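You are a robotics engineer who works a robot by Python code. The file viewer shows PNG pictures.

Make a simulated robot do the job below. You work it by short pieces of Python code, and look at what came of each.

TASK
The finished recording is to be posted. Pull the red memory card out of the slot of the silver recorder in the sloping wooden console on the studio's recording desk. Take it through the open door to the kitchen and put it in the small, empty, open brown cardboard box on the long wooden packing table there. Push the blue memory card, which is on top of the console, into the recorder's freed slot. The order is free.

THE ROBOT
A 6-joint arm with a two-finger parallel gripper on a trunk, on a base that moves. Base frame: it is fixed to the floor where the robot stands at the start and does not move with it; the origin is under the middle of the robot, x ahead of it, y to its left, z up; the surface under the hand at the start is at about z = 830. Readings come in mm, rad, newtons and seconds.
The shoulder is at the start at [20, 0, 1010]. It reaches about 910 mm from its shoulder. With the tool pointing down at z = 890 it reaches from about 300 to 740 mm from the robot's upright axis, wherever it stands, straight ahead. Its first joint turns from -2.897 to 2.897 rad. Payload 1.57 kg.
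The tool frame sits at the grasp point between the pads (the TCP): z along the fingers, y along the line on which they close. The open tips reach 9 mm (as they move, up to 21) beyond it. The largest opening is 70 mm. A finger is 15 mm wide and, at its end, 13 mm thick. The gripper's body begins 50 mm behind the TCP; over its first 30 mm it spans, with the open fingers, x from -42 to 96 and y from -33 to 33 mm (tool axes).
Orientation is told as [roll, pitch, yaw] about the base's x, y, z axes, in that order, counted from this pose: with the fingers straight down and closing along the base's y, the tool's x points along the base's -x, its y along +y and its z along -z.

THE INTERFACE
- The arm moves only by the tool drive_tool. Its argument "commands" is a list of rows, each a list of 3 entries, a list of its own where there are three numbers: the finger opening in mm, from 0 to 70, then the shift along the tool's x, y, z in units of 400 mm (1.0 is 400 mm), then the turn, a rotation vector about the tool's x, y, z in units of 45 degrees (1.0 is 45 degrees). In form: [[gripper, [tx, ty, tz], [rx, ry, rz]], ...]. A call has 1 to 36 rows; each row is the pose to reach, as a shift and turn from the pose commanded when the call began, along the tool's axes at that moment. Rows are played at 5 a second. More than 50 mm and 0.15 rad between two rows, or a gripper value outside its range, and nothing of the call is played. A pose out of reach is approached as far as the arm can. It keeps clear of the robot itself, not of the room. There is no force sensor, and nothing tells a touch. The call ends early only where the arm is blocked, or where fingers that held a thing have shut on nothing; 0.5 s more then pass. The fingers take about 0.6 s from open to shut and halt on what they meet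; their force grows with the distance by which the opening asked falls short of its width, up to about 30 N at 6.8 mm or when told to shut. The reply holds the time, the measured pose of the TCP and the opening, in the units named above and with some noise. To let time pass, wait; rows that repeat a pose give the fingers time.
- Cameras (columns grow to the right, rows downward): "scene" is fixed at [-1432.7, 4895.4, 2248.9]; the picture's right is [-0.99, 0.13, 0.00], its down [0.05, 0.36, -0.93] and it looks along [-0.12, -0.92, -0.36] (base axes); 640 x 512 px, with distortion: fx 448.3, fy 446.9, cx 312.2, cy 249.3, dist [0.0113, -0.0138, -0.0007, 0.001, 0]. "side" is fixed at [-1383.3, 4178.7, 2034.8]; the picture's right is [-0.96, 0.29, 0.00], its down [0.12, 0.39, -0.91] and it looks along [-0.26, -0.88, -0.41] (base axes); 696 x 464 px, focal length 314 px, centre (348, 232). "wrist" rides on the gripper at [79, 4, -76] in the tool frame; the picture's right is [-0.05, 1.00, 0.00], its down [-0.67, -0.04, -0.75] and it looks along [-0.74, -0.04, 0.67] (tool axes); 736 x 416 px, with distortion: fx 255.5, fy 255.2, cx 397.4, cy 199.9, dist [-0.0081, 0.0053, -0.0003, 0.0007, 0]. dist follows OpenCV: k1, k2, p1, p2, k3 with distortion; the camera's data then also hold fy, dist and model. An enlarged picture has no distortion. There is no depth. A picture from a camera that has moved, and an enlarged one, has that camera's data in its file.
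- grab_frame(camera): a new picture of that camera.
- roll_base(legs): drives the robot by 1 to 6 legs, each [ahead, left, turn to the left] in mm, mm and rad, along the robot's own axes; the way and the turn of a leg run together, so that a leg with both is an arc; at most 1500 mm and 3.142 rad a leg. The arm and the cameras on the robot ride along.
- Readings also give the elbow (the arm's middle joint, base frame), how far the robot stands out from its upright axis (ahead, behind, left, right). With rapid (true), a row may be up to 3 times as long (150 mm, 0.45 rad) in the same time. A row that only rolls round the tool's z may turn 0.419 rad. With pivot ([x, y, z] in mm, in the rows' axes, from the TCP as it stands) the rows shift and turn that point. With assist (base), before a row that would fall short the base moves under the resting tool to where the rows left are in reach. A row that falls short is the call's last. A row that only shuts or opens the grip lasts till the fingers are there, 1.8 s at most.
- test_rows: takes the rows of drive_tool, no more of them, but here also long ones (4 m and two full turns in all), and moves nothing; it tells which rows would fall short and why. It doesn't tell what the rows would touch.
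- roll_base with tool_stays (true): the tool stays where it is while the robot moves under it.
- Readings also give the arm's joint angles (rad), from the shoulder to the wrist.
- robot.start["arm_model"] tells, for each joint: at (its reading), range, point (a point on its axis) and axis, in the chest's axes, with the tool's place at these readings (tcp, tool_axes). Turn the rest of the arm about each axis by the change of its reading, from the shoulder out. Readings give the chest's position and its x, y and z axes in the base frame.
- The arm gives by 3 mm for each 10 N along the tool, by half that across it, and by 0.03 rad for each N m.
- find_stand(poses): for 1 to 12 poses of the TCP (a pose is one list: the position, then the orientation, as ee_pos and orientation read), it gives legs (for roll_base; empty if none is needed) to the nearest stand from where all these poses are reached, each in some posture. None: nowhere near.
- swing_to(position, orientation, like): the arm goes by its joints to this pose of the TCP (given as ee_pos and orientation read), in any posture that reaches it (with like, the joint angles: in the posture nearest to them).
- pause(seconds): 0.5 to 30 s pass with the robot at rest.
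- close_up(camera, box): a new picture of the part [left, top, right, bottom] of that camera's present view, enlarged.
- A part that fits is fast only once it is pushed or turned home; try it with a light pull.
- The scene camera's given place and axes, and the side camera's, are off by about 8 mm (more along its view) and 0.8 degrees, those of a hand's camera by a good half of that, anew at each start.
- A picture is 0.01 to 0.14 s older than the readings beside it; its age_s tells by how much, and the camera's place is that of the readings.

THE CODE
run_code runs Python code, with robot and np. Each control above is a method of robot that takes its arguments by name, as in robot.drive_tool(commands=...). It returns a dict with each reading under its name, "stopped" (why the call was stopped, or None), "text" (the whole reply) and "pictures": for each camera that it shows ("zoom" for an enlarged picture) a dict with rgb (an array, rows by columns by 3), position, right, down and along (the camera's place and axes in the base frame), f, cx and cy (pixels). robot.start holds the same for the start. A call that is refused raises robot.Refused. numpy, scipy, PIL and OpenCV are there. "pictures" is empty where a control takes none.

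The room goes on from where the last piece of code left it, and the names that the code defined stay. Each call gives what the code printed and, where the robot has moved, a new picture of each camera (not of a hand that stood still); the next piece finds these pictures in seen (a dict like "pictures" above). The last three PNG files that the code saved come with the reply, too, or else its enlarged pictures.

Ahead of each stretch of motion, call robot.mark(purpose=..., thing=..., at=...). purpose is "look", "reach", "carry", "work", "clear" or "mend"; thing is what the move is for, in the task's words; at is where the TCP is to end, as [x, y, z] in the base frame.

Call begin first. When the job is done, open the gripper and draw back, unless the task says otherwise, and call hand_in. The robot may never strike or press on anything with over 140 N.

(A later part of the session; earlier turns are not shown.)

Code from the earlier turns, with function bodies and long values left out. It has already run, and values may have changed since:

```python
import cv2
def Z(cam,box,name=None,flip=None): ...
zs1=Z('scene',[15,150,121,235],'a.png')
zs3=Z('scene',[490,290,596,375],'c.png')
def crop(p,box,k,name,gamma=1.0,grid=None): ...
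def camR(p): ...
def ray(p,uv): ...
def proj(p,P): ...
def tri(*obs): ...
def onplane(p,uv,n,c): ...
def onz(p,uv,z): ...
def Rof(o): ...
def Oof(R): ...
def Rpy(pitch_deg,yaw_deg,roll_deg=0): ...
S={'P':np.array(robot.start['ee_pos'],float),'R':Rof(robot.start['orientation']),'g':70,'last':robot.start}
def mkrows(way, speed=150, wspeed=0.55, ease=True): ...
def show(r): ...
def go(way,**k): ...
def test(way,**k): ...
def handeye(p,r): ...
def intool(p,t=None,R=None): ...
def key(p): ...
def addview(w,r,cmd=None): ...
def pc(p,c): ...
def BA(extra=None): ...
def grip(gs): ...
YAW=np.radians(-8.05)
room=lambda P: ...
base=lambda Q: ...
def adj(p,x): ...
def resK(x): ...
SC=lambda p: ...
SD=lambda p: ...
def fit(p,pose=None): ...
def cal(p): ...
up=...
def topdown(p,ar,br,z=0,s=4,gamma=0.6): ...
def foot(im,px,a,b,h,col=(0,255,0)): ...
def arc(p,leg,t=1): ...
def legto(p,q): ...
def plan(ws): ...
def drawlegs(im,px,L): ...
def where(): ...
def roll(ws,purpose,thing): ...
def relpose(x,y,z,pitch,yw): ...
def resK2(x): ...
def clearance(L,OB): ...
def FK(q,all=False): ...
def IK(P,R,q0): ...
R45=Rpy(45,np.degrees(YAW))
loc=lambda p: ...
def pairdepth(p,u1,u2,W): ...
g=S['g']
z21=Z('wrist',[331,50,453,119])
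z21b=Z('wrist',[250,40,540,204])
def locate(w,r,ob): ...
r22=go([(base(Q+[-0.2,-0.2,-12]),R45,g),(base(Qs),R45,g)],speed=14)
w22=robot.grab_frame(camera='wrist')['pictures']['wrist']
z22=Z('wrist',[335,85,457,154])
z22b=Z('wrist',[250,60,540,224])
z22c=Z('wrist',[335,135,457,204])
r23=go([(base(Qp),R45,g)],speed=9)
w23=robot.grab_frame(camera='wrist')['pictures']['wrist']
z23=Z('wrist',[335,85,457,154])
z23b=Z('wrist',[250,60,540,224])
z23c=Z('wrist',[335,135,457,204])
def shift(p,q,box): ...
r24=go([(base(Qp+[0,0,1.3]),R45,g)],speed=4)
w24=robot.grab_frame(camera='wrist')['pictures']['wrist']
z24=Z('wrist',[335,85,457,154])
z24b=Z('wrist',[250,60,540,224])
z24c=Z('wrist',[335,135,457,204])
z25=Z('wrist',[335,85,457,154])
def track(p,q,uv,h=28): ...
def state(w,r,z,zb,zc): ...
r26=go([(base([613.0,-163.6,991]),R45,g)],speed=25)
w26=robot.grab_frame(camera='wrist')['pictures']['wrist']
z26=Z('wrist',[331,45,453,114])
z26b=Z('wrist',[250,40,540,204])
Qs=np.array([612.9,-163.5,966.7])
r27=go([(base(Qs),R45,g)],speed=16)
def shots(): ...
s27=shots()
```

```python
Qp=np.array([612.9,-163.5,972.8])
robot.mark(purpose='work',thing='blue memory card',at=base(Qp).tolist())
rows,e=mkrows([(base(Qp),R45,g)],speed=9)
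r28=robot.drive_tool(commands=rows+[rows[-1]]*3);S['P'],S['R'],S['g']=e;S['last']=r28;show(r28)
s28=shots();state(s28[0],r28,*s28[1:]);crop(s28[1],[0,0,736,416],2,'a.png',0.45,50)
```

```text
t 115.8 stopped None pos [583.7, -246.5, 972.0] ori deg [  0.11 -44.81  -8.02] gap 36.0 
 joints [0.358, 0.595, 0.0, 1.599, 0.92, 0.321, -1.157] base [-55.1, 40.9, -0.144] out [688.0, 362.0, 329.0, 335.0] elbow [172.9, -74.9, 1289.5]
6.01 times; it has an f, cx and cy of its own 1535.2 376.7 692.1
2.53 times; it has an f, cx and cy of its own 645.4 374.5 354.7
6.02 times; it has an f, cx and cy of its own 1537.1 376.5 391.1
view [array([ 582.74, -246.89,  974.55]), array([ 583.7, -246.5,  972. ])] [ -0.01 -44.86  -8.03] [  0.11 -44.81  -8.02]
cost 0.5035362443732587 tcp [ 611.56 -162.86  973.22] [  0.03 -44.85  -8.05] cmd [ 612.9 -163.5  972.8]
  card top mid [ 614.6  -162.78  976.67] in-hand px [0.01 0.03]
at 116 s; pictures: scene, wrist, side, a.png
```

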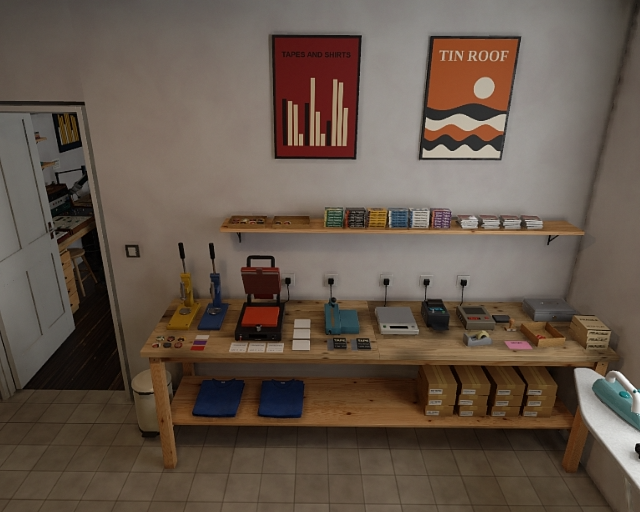

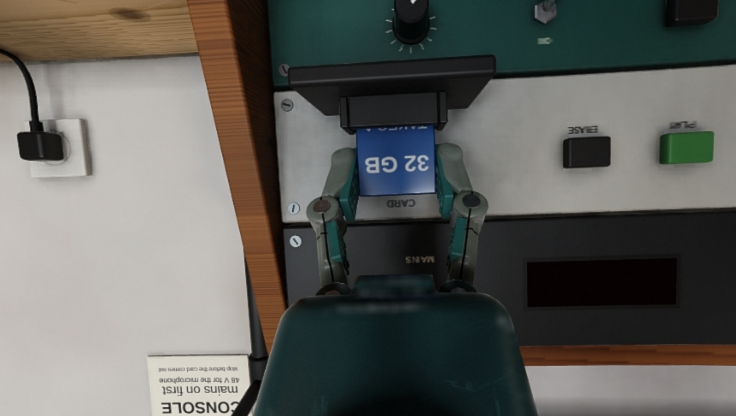

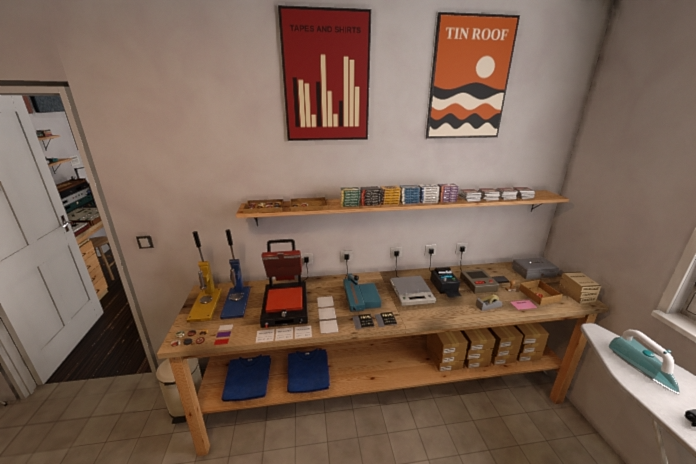

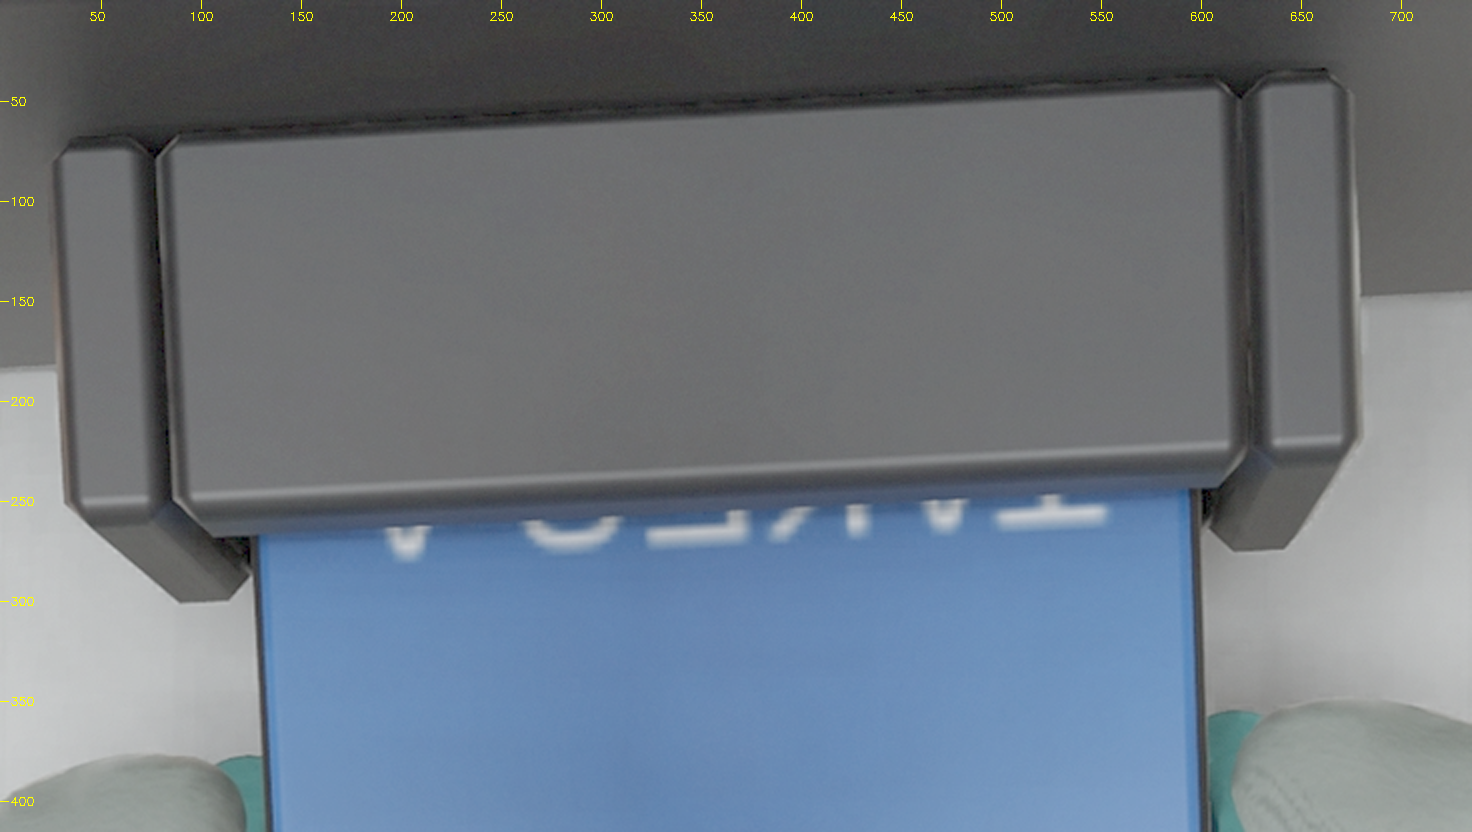

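```python
robot.mark(purpose='work',thing='blue memory card',at=base([613.2,-163.5,987.5]).tolist())
way=[(base(q),R45,g) for q in ((612.9,-163.5,993),(604,-163.5,998),(570,-163.5,1003),(570,-163.5,1003))]
r=go(way,speed=45)
r29=go([(base(q),R45,g) for q in ((607,-163.5,997),(613.2,-163.5,993),(613.2,-163.5,987.5))],speed=45)
w29=robot.grab_frame(camera='wrist')['pictures']['wrist']
z29=Z('wrist',[331,50,453,119]);crop(z29,[0,0,736,416],2,'a.png',0.45,50)
z29b=Z('wrist',[250,40,540,204])
locate(w29,r29,{'scr_sl':(z29b,track(z21b,z29b,(87,90.3),20)),'scr_su':(z29b,track(z21b,z29b,(104.5,357.7),20)),'sock_j_m':(z29,track(z21,z29,(87.5,66.3),16)),'sock_j_p':(z29,track(z21,z29,(637,33.5),16))})
print(pairdepth(fit(z29),track(z21,z29,(146.3,318.7),8),track(z21,z29,(613.3,292.7),8),34.9))
print([p['age_s'] for p in (z21,z22,z23,z23b,z24,z26,s28[1],z29)])
```

```text
t 118.2 stopped None pos [540.9, -240.8, 1003.2] ori deg [  0.11 -44.81  -8.02] gap 36.0 
 joints [0.387, 0.459, 0.0, 1.731, 0.937, 0.342, -1.192] base [-55.1, 40.9, -0.144] out [646.0, 362.0, 329.0, 335.0] elbow [137.3, -64.0, 1318.2]
 cmd [ 541.49 -241.71 1003.  ] [ -0.   -45.    -8.05]
t 119.9 stopped None pos [583.5, -247.1, 988.8] ori deg [  0.11 -45.15  -8.08] gap 36.0 
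 joints [0.36, 0.576, 0.0, 1.588, 0.871, 0.339, -1.103] base [-55.1, 40.9, -0.144] out [688.0, 362.0, 329.0, 335.0] elbow [169.0, -74.3, 1293.1]
 cmd [ 584.26 -247.76  987.5 ] [ -0.   -45.    -8.05]
5.99 times; it has an f, cx and cy of its own 1531.4 401.1 901.4
2.53 times; it has an f, cx and cy of its own 645.4 374.5 405.5
view [array([ 583.96, -247.61,  988.85]), array([ 583.5, -247.1,  988.8])] [  0.01 -45.17  -7.95] [  0.11 -45.15  -8.08]
cost 1.7052498505002691 tcp [ 611.81 -163.12  987.76] [ -0.   -45.2   -7.97] cmd [ 613.2 -163.5  987.5]
(array([ 614.89, -180.5 ,  949.3 ]), array([ 614.89, -145.6 ,  949.2 ]))
[0.026, 0.052, 0.048, 0.048, 0.028, 0.023, 0.024, 0.041]
at 120 s; pictures: scene, wrist, side, a.png
```

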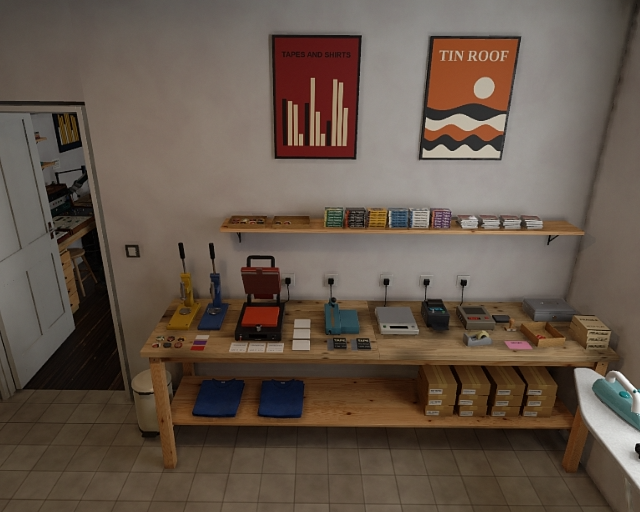

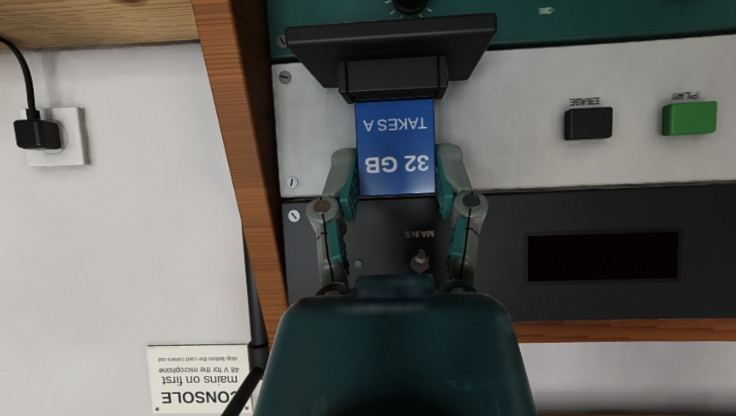

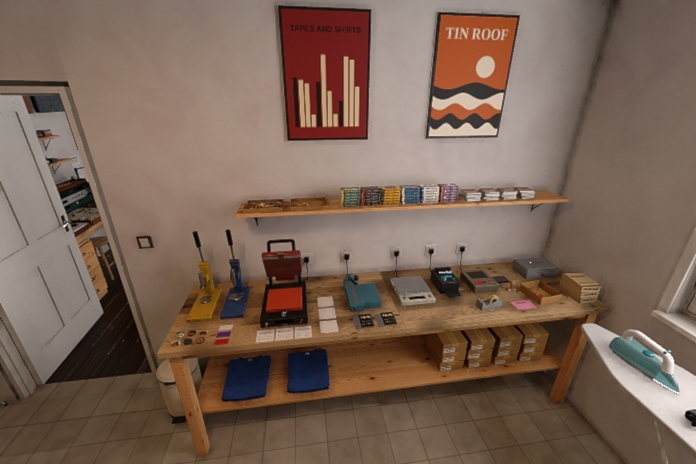

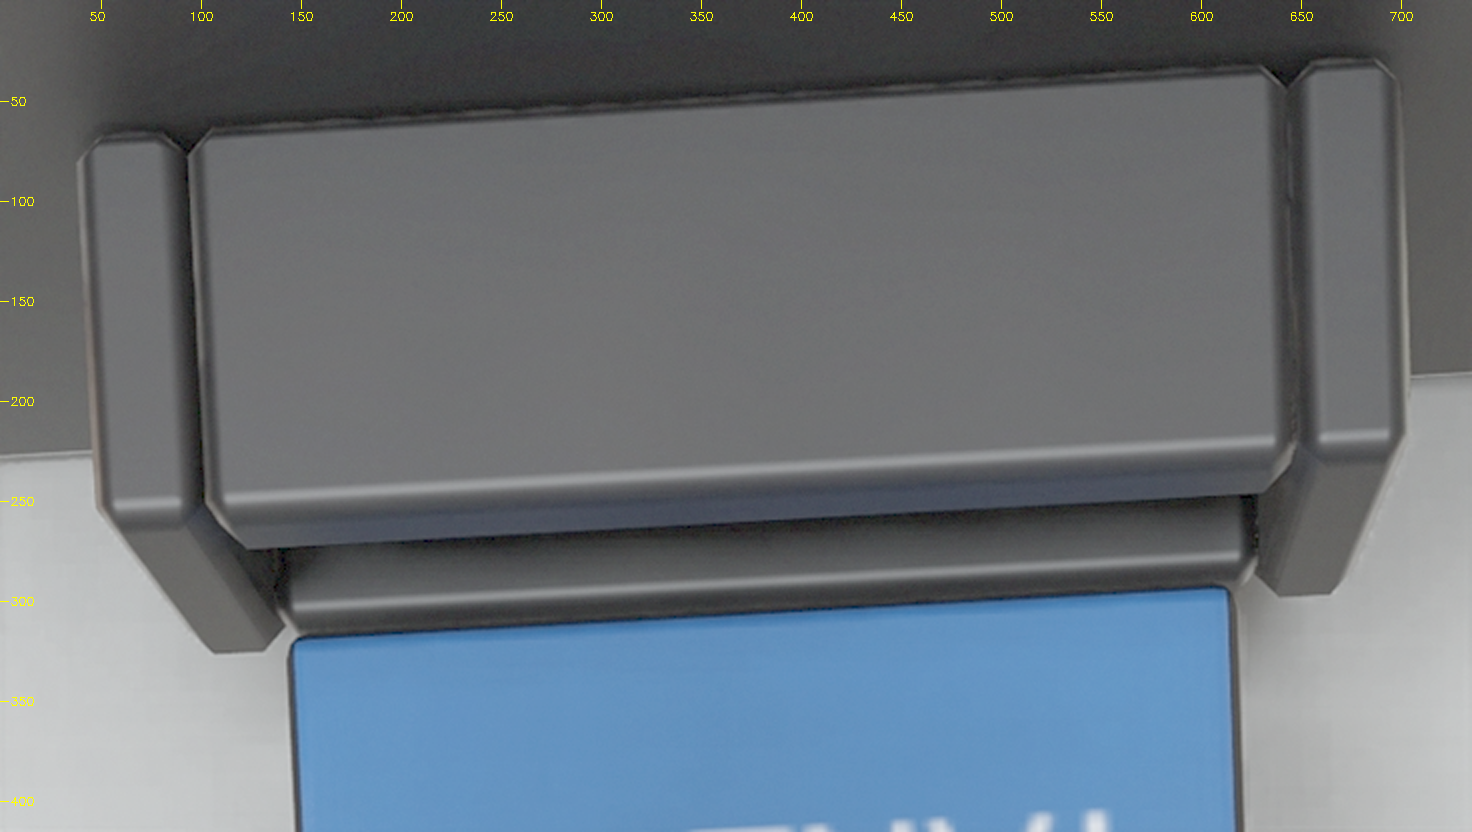

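```python
Qs=np.array([612.8,-163.4,965.0])
robot.mark(purpose='work',thing='blue memory card',at=base([612.8,-163.4,971.85]).tolist())
def gohold(way,n,**k):
    rows,e=mkrows(way,**k);r=robot.drive_tool(commands=rows+[rows[-1]]*n);S['last']=r;show(r)
    if r['stopped']: print(r['text']);S['P']=np.array(r['ee_pos'],float);S['R']=Rof(r['orientation'])
    else: S['P'],S['R'],S['g']=e
    return r
r30=gohold([(base(Qs),R45,g)],2,speed=18)
s30=shots();state(s30[0],r30,*s30[1:]);crop(s30[1],[0,0,736,416],2,'a.png',0.45,50)
if not r30['stopped']:
    r31=gohold([(base([612.8,-163.4,971.85]),R45,g)],3,speed=9)
    s31=shots();state(s31[0],r31,*s31[1:]);crop(s31[1],[0,0,736,416],2,'b.png',0.45,50)
    for uv in ((70,270),(665,240)): print(np.array(track(s30[1],s31[1],uv,35))-uv)
```

```text
t 122.0 stopped None pos [583.4, -247.0, 972.8] ori deg [  0.06 -45.66  -7.96] gap 36.0 
 joints [0.36, 0.599, 0.0, 1.604, 0.983, 0.312, -1.218] base [-55.1, 40.9, -0.144] out [689.0, 362.0, 329.0, 335.0] elbow [174.6, -79.6, 1288.2]
6.01 times; it has an f, cx and cy of its own 1535.2 376.7 692.1
2.53 times; it has an f, cx and cy of its own 645.4 374.5 354.7
6.02 times; it has an f, cx and cy of its own 1537.1 376.5 391.1
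view [array([ 582.71, -246.45,  972.75]), array([ 583.4, -247. ,  972.8])] [ -0.02 -45.59  -8.01] [  0.06 -45.66  -7.96]
cost 0.8528941451930746 tcp [ 611.98 -162.71  971.79] [  0.02 -45.64  -8.01] cmd [ 612.8 -163.4  965. ]
  card top mid [ 614.98 -162.62  975.28] in-hand px [0.15 0.03]
t 123.7 stopped None pos [582.9, -247.0, 973.0] ori deg [  0.06 -45.09  -8.14] gap 36.0 
 joints [0.36, 0.595, 0.0, 1.602, 0.949, 0.318, -1.187] base [-55.1, 40.9, -0.144] out [688.0, 362.0, 329.0, 335.0] elbow [171.8, -78.7, 1287.4]
6.01 times; it has an f, cx and cy of its own 1535.2 376.7 692.1
2.53 times; it has an f, cx and cy of its own 645.4 374.5 354.7
6.02 times; it has an f, cx and cy of its own 1537.1 376.5 391.1
view [array([ 584.18, -246.4 ,  972.14]), array([ 582.9, -247. ,  973. ])] [  0.05 -45.11  -7.92] [  0.06 -45.09  -8.14]
cost 0.7133519390632056 tcp [ 611.62 -162.81  972.02] [  0.04 -45.12  -8.03] cmd [ 612.8  -163.4   971.85]
  card top mid [ 614.64 -162.73  975.48] in-hand px [0.06 0.04]
[ 3.05 -1.89]
[-0.06 -1.82]
at 124 s; pictures: scene, wrist, side, a.png, b.png
```

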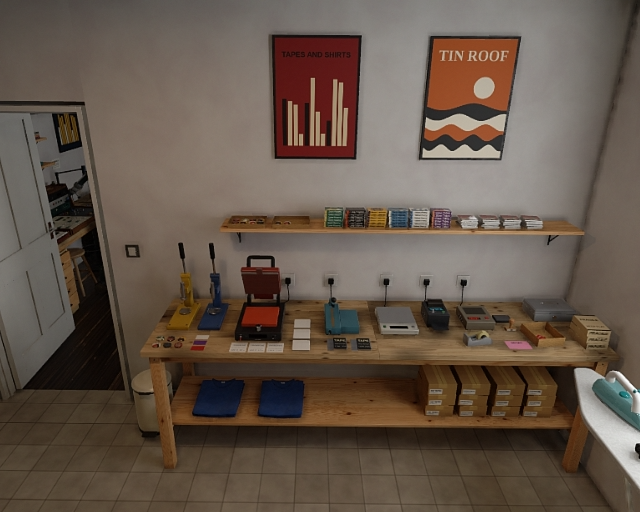

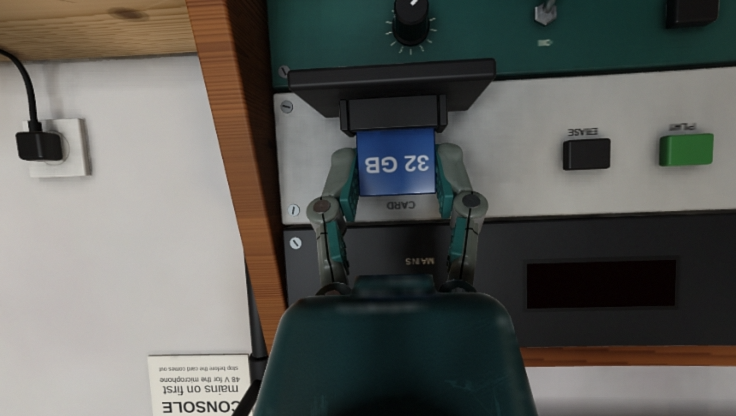

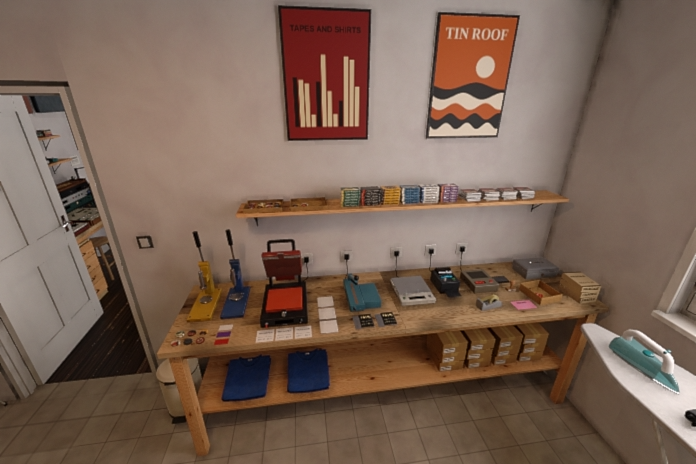

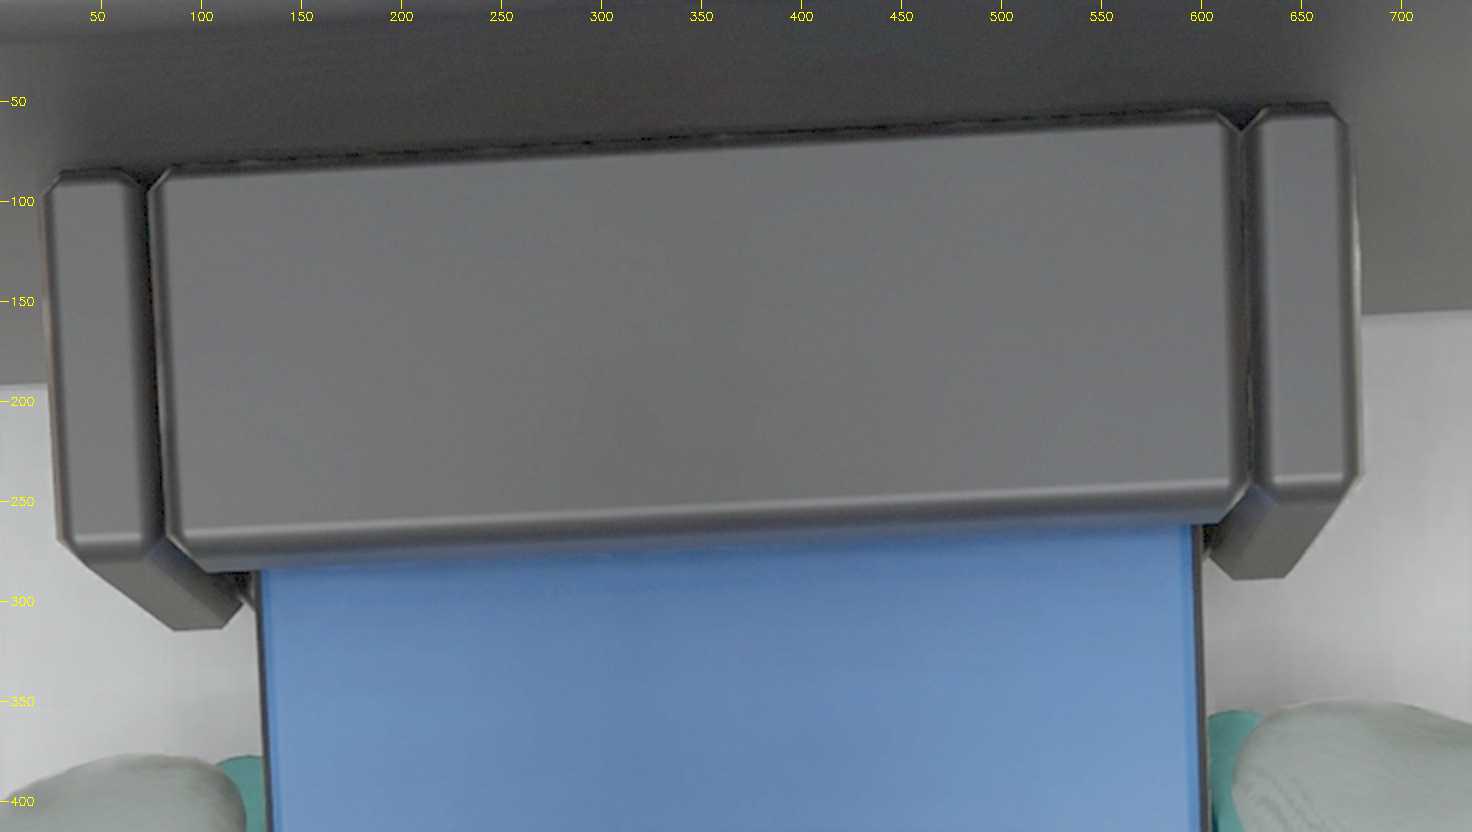

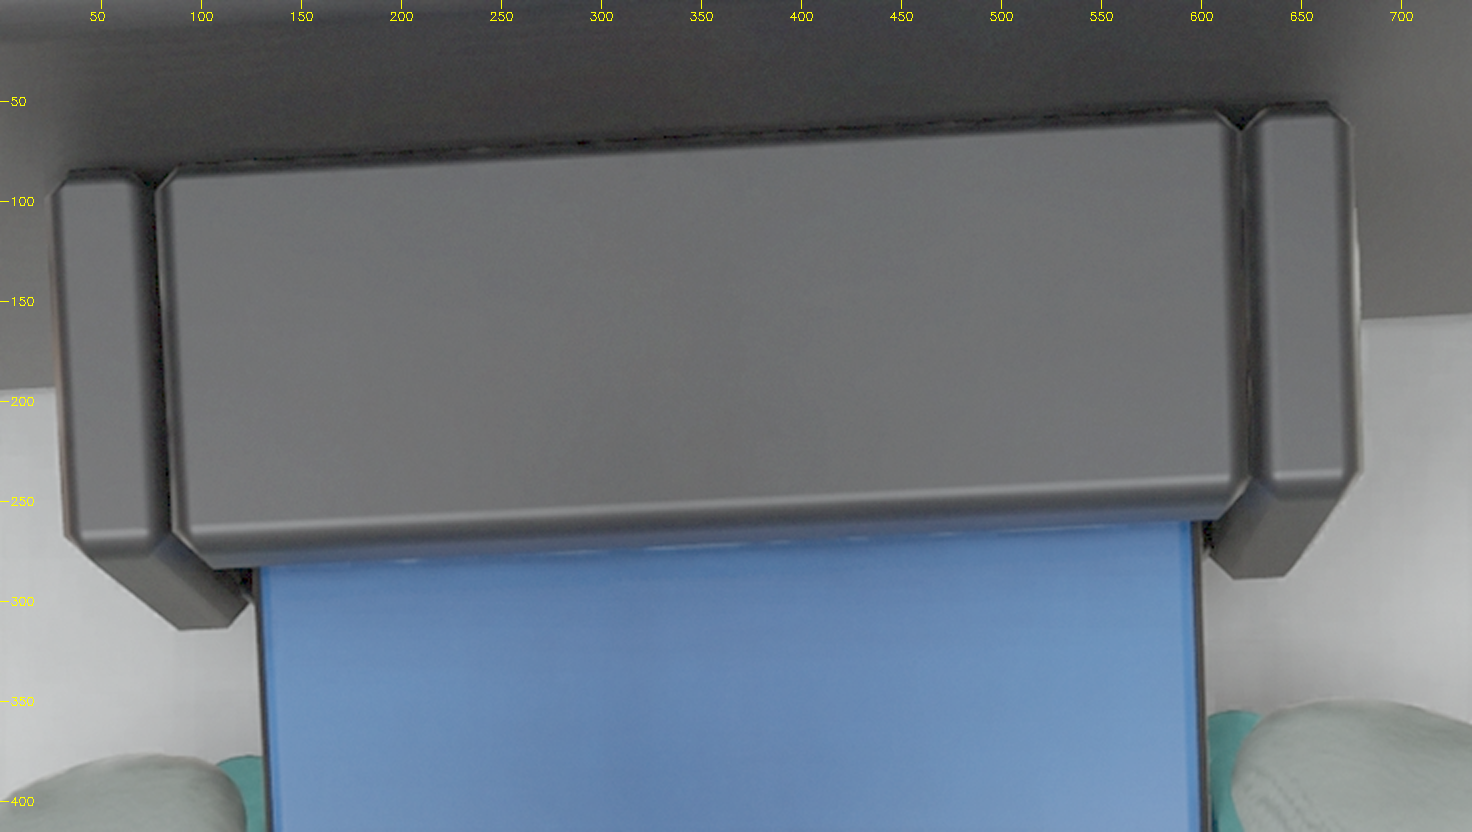

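```python
Pend=base([490,-150,1040])
robot.mark(purpose='clear',thing='blue memory card',at=Pend.tolist())
d=(R45.T@np.array([0,0,-0.9])/400).tolist()
r32=robot.drive_tool(commands=[[float(g),d,[0,0,0]],[float(g),d,[0,0,0]],[54.,d,[0,0,0]]]);S['P']=S['P']+[0,0,-0.9];S['g']=54;S['last']=r32;show(r32)
s32=shots();state(s32[0],r32,*s32[1:]);crop(s32[2],[0,0,736,416],2,'a.png',0.6,50);crop(s32[3],[0,0,736,416],2,'b.png',0.7,50);crop(s32[1],[0,0,736,416],2,'c.png',0.45,50)
```

```text
t 124.6 stopped None pos [583.5, -246.5, 970.8] ori deg [  0.11 -44.86  -8.02] gap 54.0 
 joints [0.358, 0.599, 0.0, 1.6, 0.948, 0.316, -1.183] base [-55.1, 40.9, -0.144] out [686.0, 362.0, 329.0, 335.0] elbow [173.9, -79.5, 1287.7]
6.01 times; it has an f, cx and cy of its own 1535.2 376.7 692.1
2.53 times; it has an f, cx and cy of its own 645.4 374.5 354.7
6.02 times; it has an f, cx and cy of its own 1537.1 376.5 391.1
view [array([ 583.65, -246.  ,  972.13]), array([ 583.5, -246.5,  970.8])] [  0.01 -45.11  -8.  ] [  0.11 -44.86  -8.02]
cost 737.6966820829416 tcp [ 607.18 -162.04  972.74] [ -0.5  -46.05  -8.06] cmd [ 612.8  -163.4   970.95]
  card top mid [ 610.08 -161.58  977.06] in-hand px [ 5.62 10.42]
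at 125 s; pictures: scene, wrist, side, a.png, b.png, c.png
```

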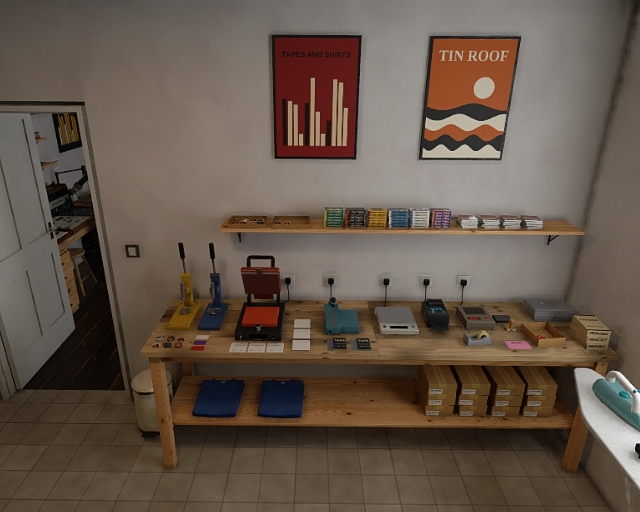

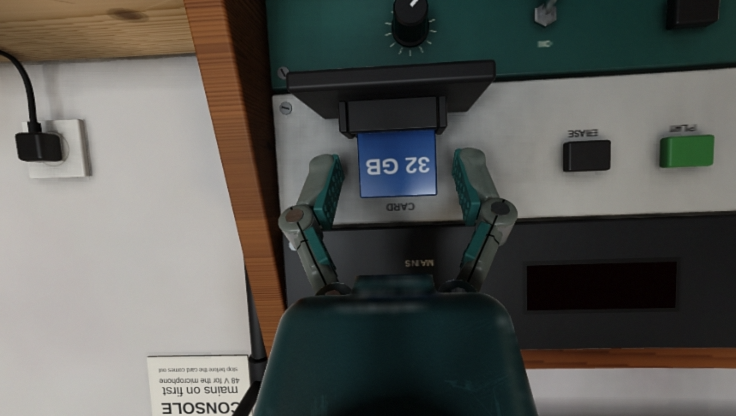

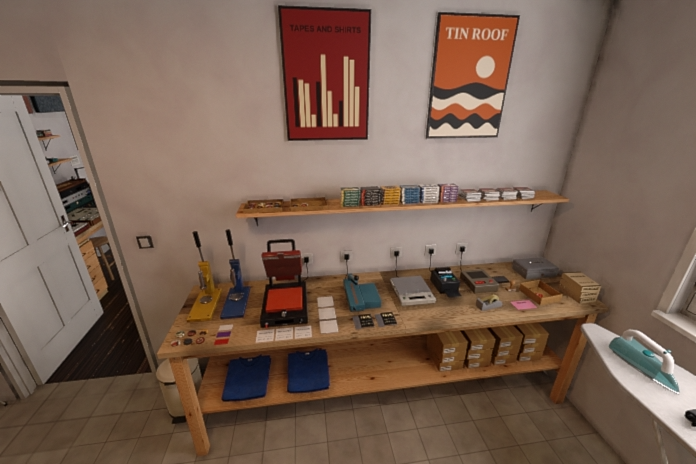

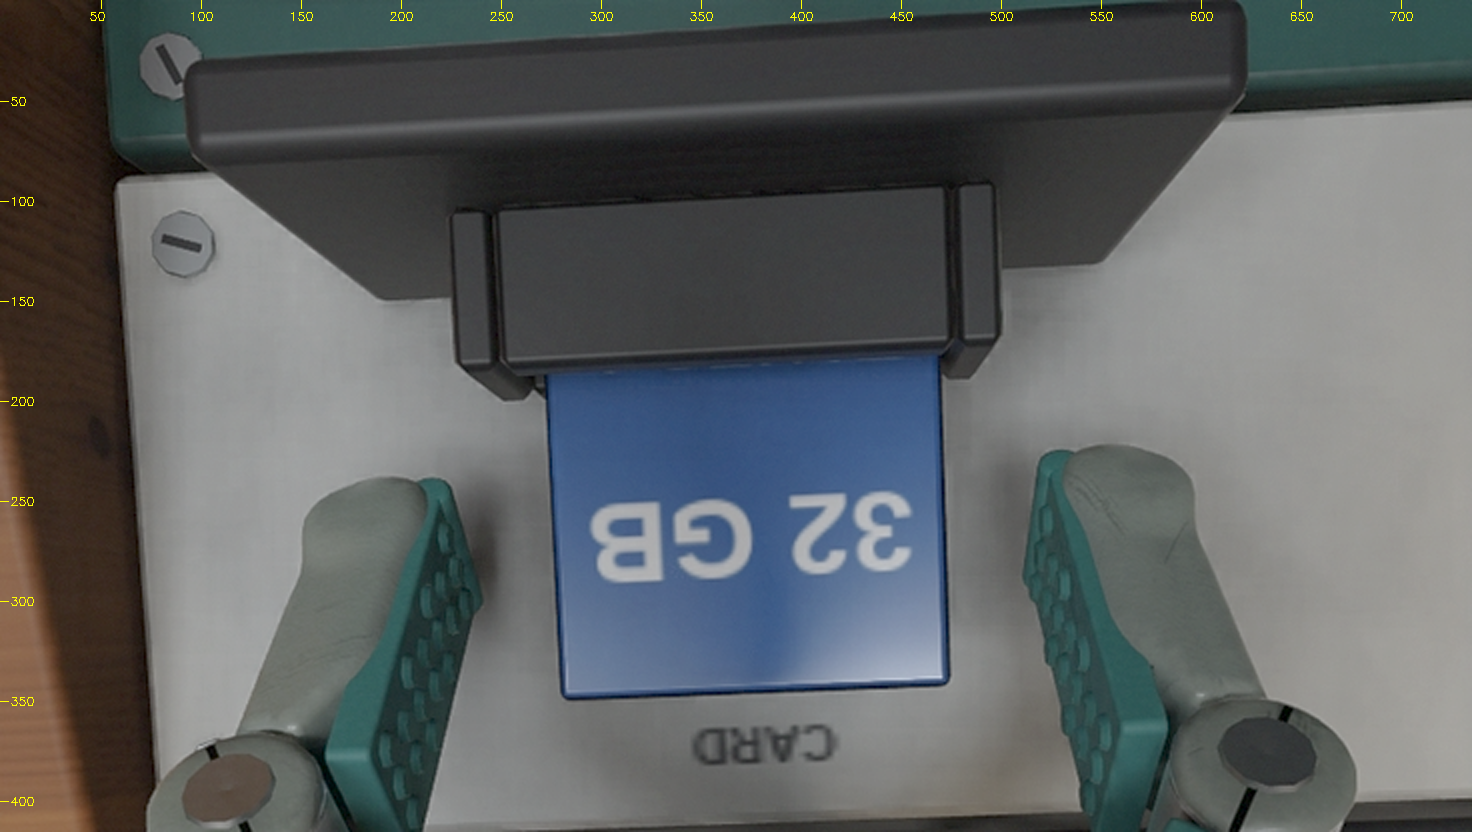

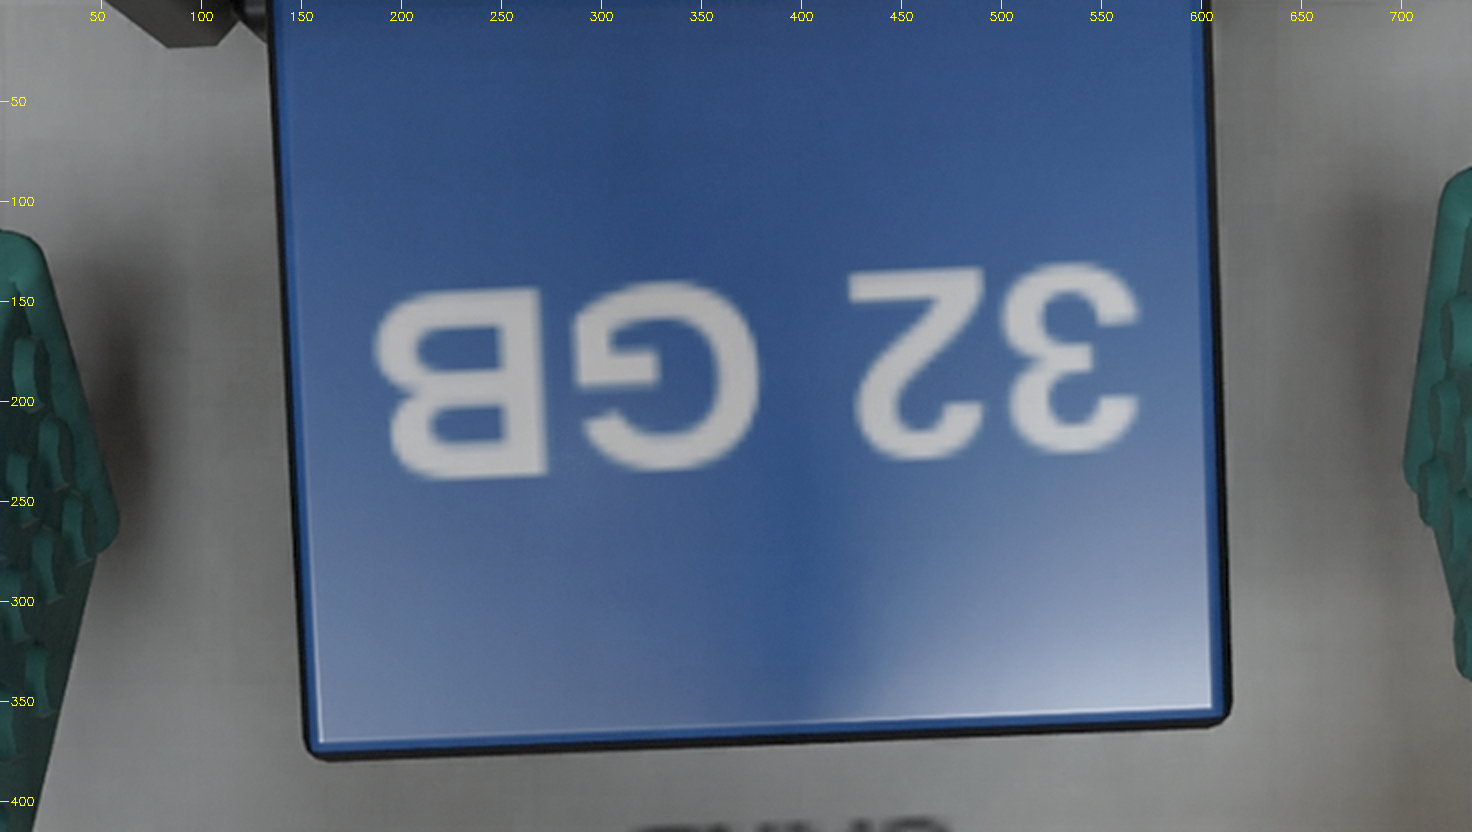

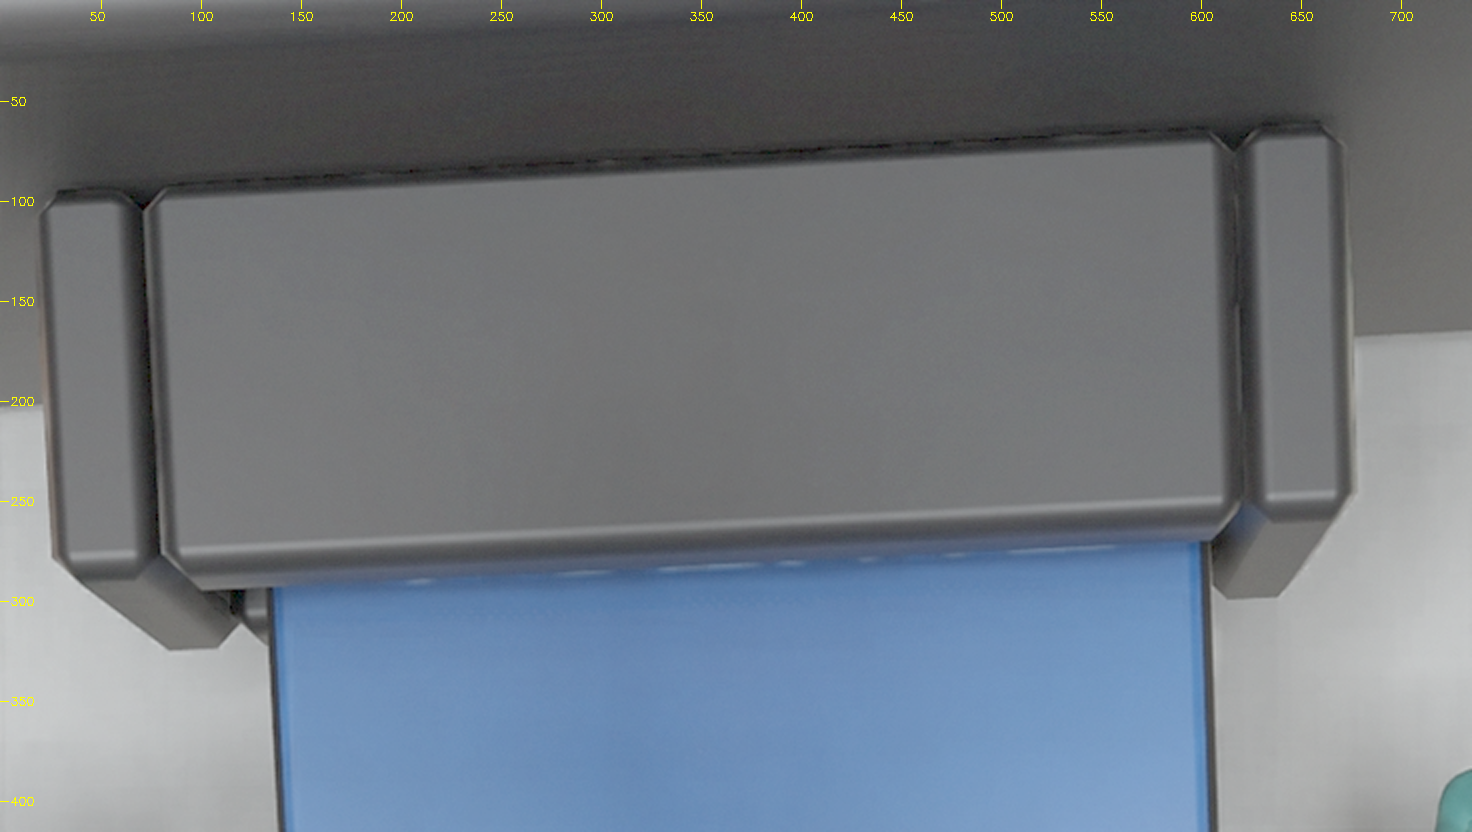

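```python
w,z,zb,zc=s32
locate(w,r32,{'scr_sl':(zb,track(z22b,zb,(96.5,118),20)),'CARD':(zb,(382,372)),'sock_j_m':(z,track(z22,z,(88.5,94),20)),'sock_j_p':(z,track(z22,z,(636.5,64),20))})
ref=s31[3]
for uv in ((149.5,366),(607,348.5),(230,180),(520,170)): print(uv,np.array(track(ref,zc,uv,12 if uv[1]>300 else 45))-uv)
print(pairdepth(fit(zc),(154.5,376),(612.5,358.5),34.9))
def edges(p,row):
    a=p['rgb'][row-3:row+4].astype(float).mean(0);b=a[:,2]-a[:,0];m=np.median(b[200:550]);out=[]
    for rng in (range(115,175),range(630,580,-1)):
        rng=list(rng);i0=min(rng[:45],key=lambda i:a[i].sum());s=1 if rng[1]>rng[0] else -1;hi=a[i0+6*s,2];lo=a[i0,2];i=i0
        while a[i,2]<(hi+lo)/2:i+=s
        out.append(i-s*(a[i,2]-(hi+lo)/2)/(a[i,2]-a[i-s,2]))
    return out
for nm,p in (('held',s31[3]),('free',zc)):
    for r1_,r2_ in ((40,22),(345,327)):
        l=edges(p,r1_)[0];r_=edges(p,r2_)[1];q=pairdepth(fit(p),(l,r1_),(r_,r2_),34.9);print(nm,round(l,1),round(r_,1),(q[0]+q[1])/2)
```

```text
view [array([ 583.65, -246.  ,  972.13]), array([ 583.5, -246.5,  970.8])] [  0.01 -45.11  -8.  ] [  0.11 -44.86  -8.02]
cost 0.920603462189992 tcp [ 612.11 -162.48  971.2 ] [  0.07 -45.02  -8.02] cmd [ 612.8  -163.4   970.95]
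(149.5, 366) [-55.65 -44.33]
(607, 348.5) [4.19 9.74]
(230, 180) [ 6.17 10.4 ]
(520, 170) [ 5.01 10.43]
(array([ 614.99, -179.48,  975.4 ]), array([ 614.99, -144.58,  975.44]))
held 132.3 596.5 [ 614.59 -162.77  950.95]
held 148.5 605.8 [ 614.81 -162.76  973.87]
free 138.3 600.8 [ 615.51 -162.06  950.06]
free 153.6 610.5 [ 615.43 -162.06  973.06]
at 125 s; pictures: none, as the robot has not moved
```

```python
Q=room(S['P'])
r33=go([(base(Q+[-35,0,14]),R45,58),(Pend,Rpy(40,np.degrees(YAW)),70)],speed=110)
w33=robot.grab_frame(camera='wrist')['pictures']['wrist'];up(w33,'a.png',0.7)
zz=Z('scene',[15,150,121,235])
a=np.hstack([zs1['rgb'][150:420,170:450],zz['rgb'][150:420,170:450]]);crop({'rgb':a},[0,0,560,270],3,'b.png',0.55)
zk=Z('scene',[490,290,596,375]);crop({'rgb':np.hstack([zs3['rgb'],zk['rgb']])},[0,0,1280,512],1,'c.png',0.75)
```

```text
t 126.7 stopped None pos [462.9, -217.4, 1040.3] ori deg [ -0.11 -40.05  -7.85] gap 68.5 
 joints [0.417, 0.232, 0.0, 1.922, 0.696, 0.421, -0.984] base [-55.1, 40.9, -0.144] out [558.0, 362.0, 329.0, 335.0] elbow [67.3, -28.8, 1354.1]
 cmd [ 464.17 -217.14 1040.  ] [  0.   -40.    -8.05]
6.01 times; it has an f, cx and cy of its own 2693.5 1786.3 597.1
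6.01 times; it has an f, cx and cy of its own 2696.2 -1063.4 -245.3
at 127 s; pictures: scene, wrist, side, a.png, b.png, c.png
```

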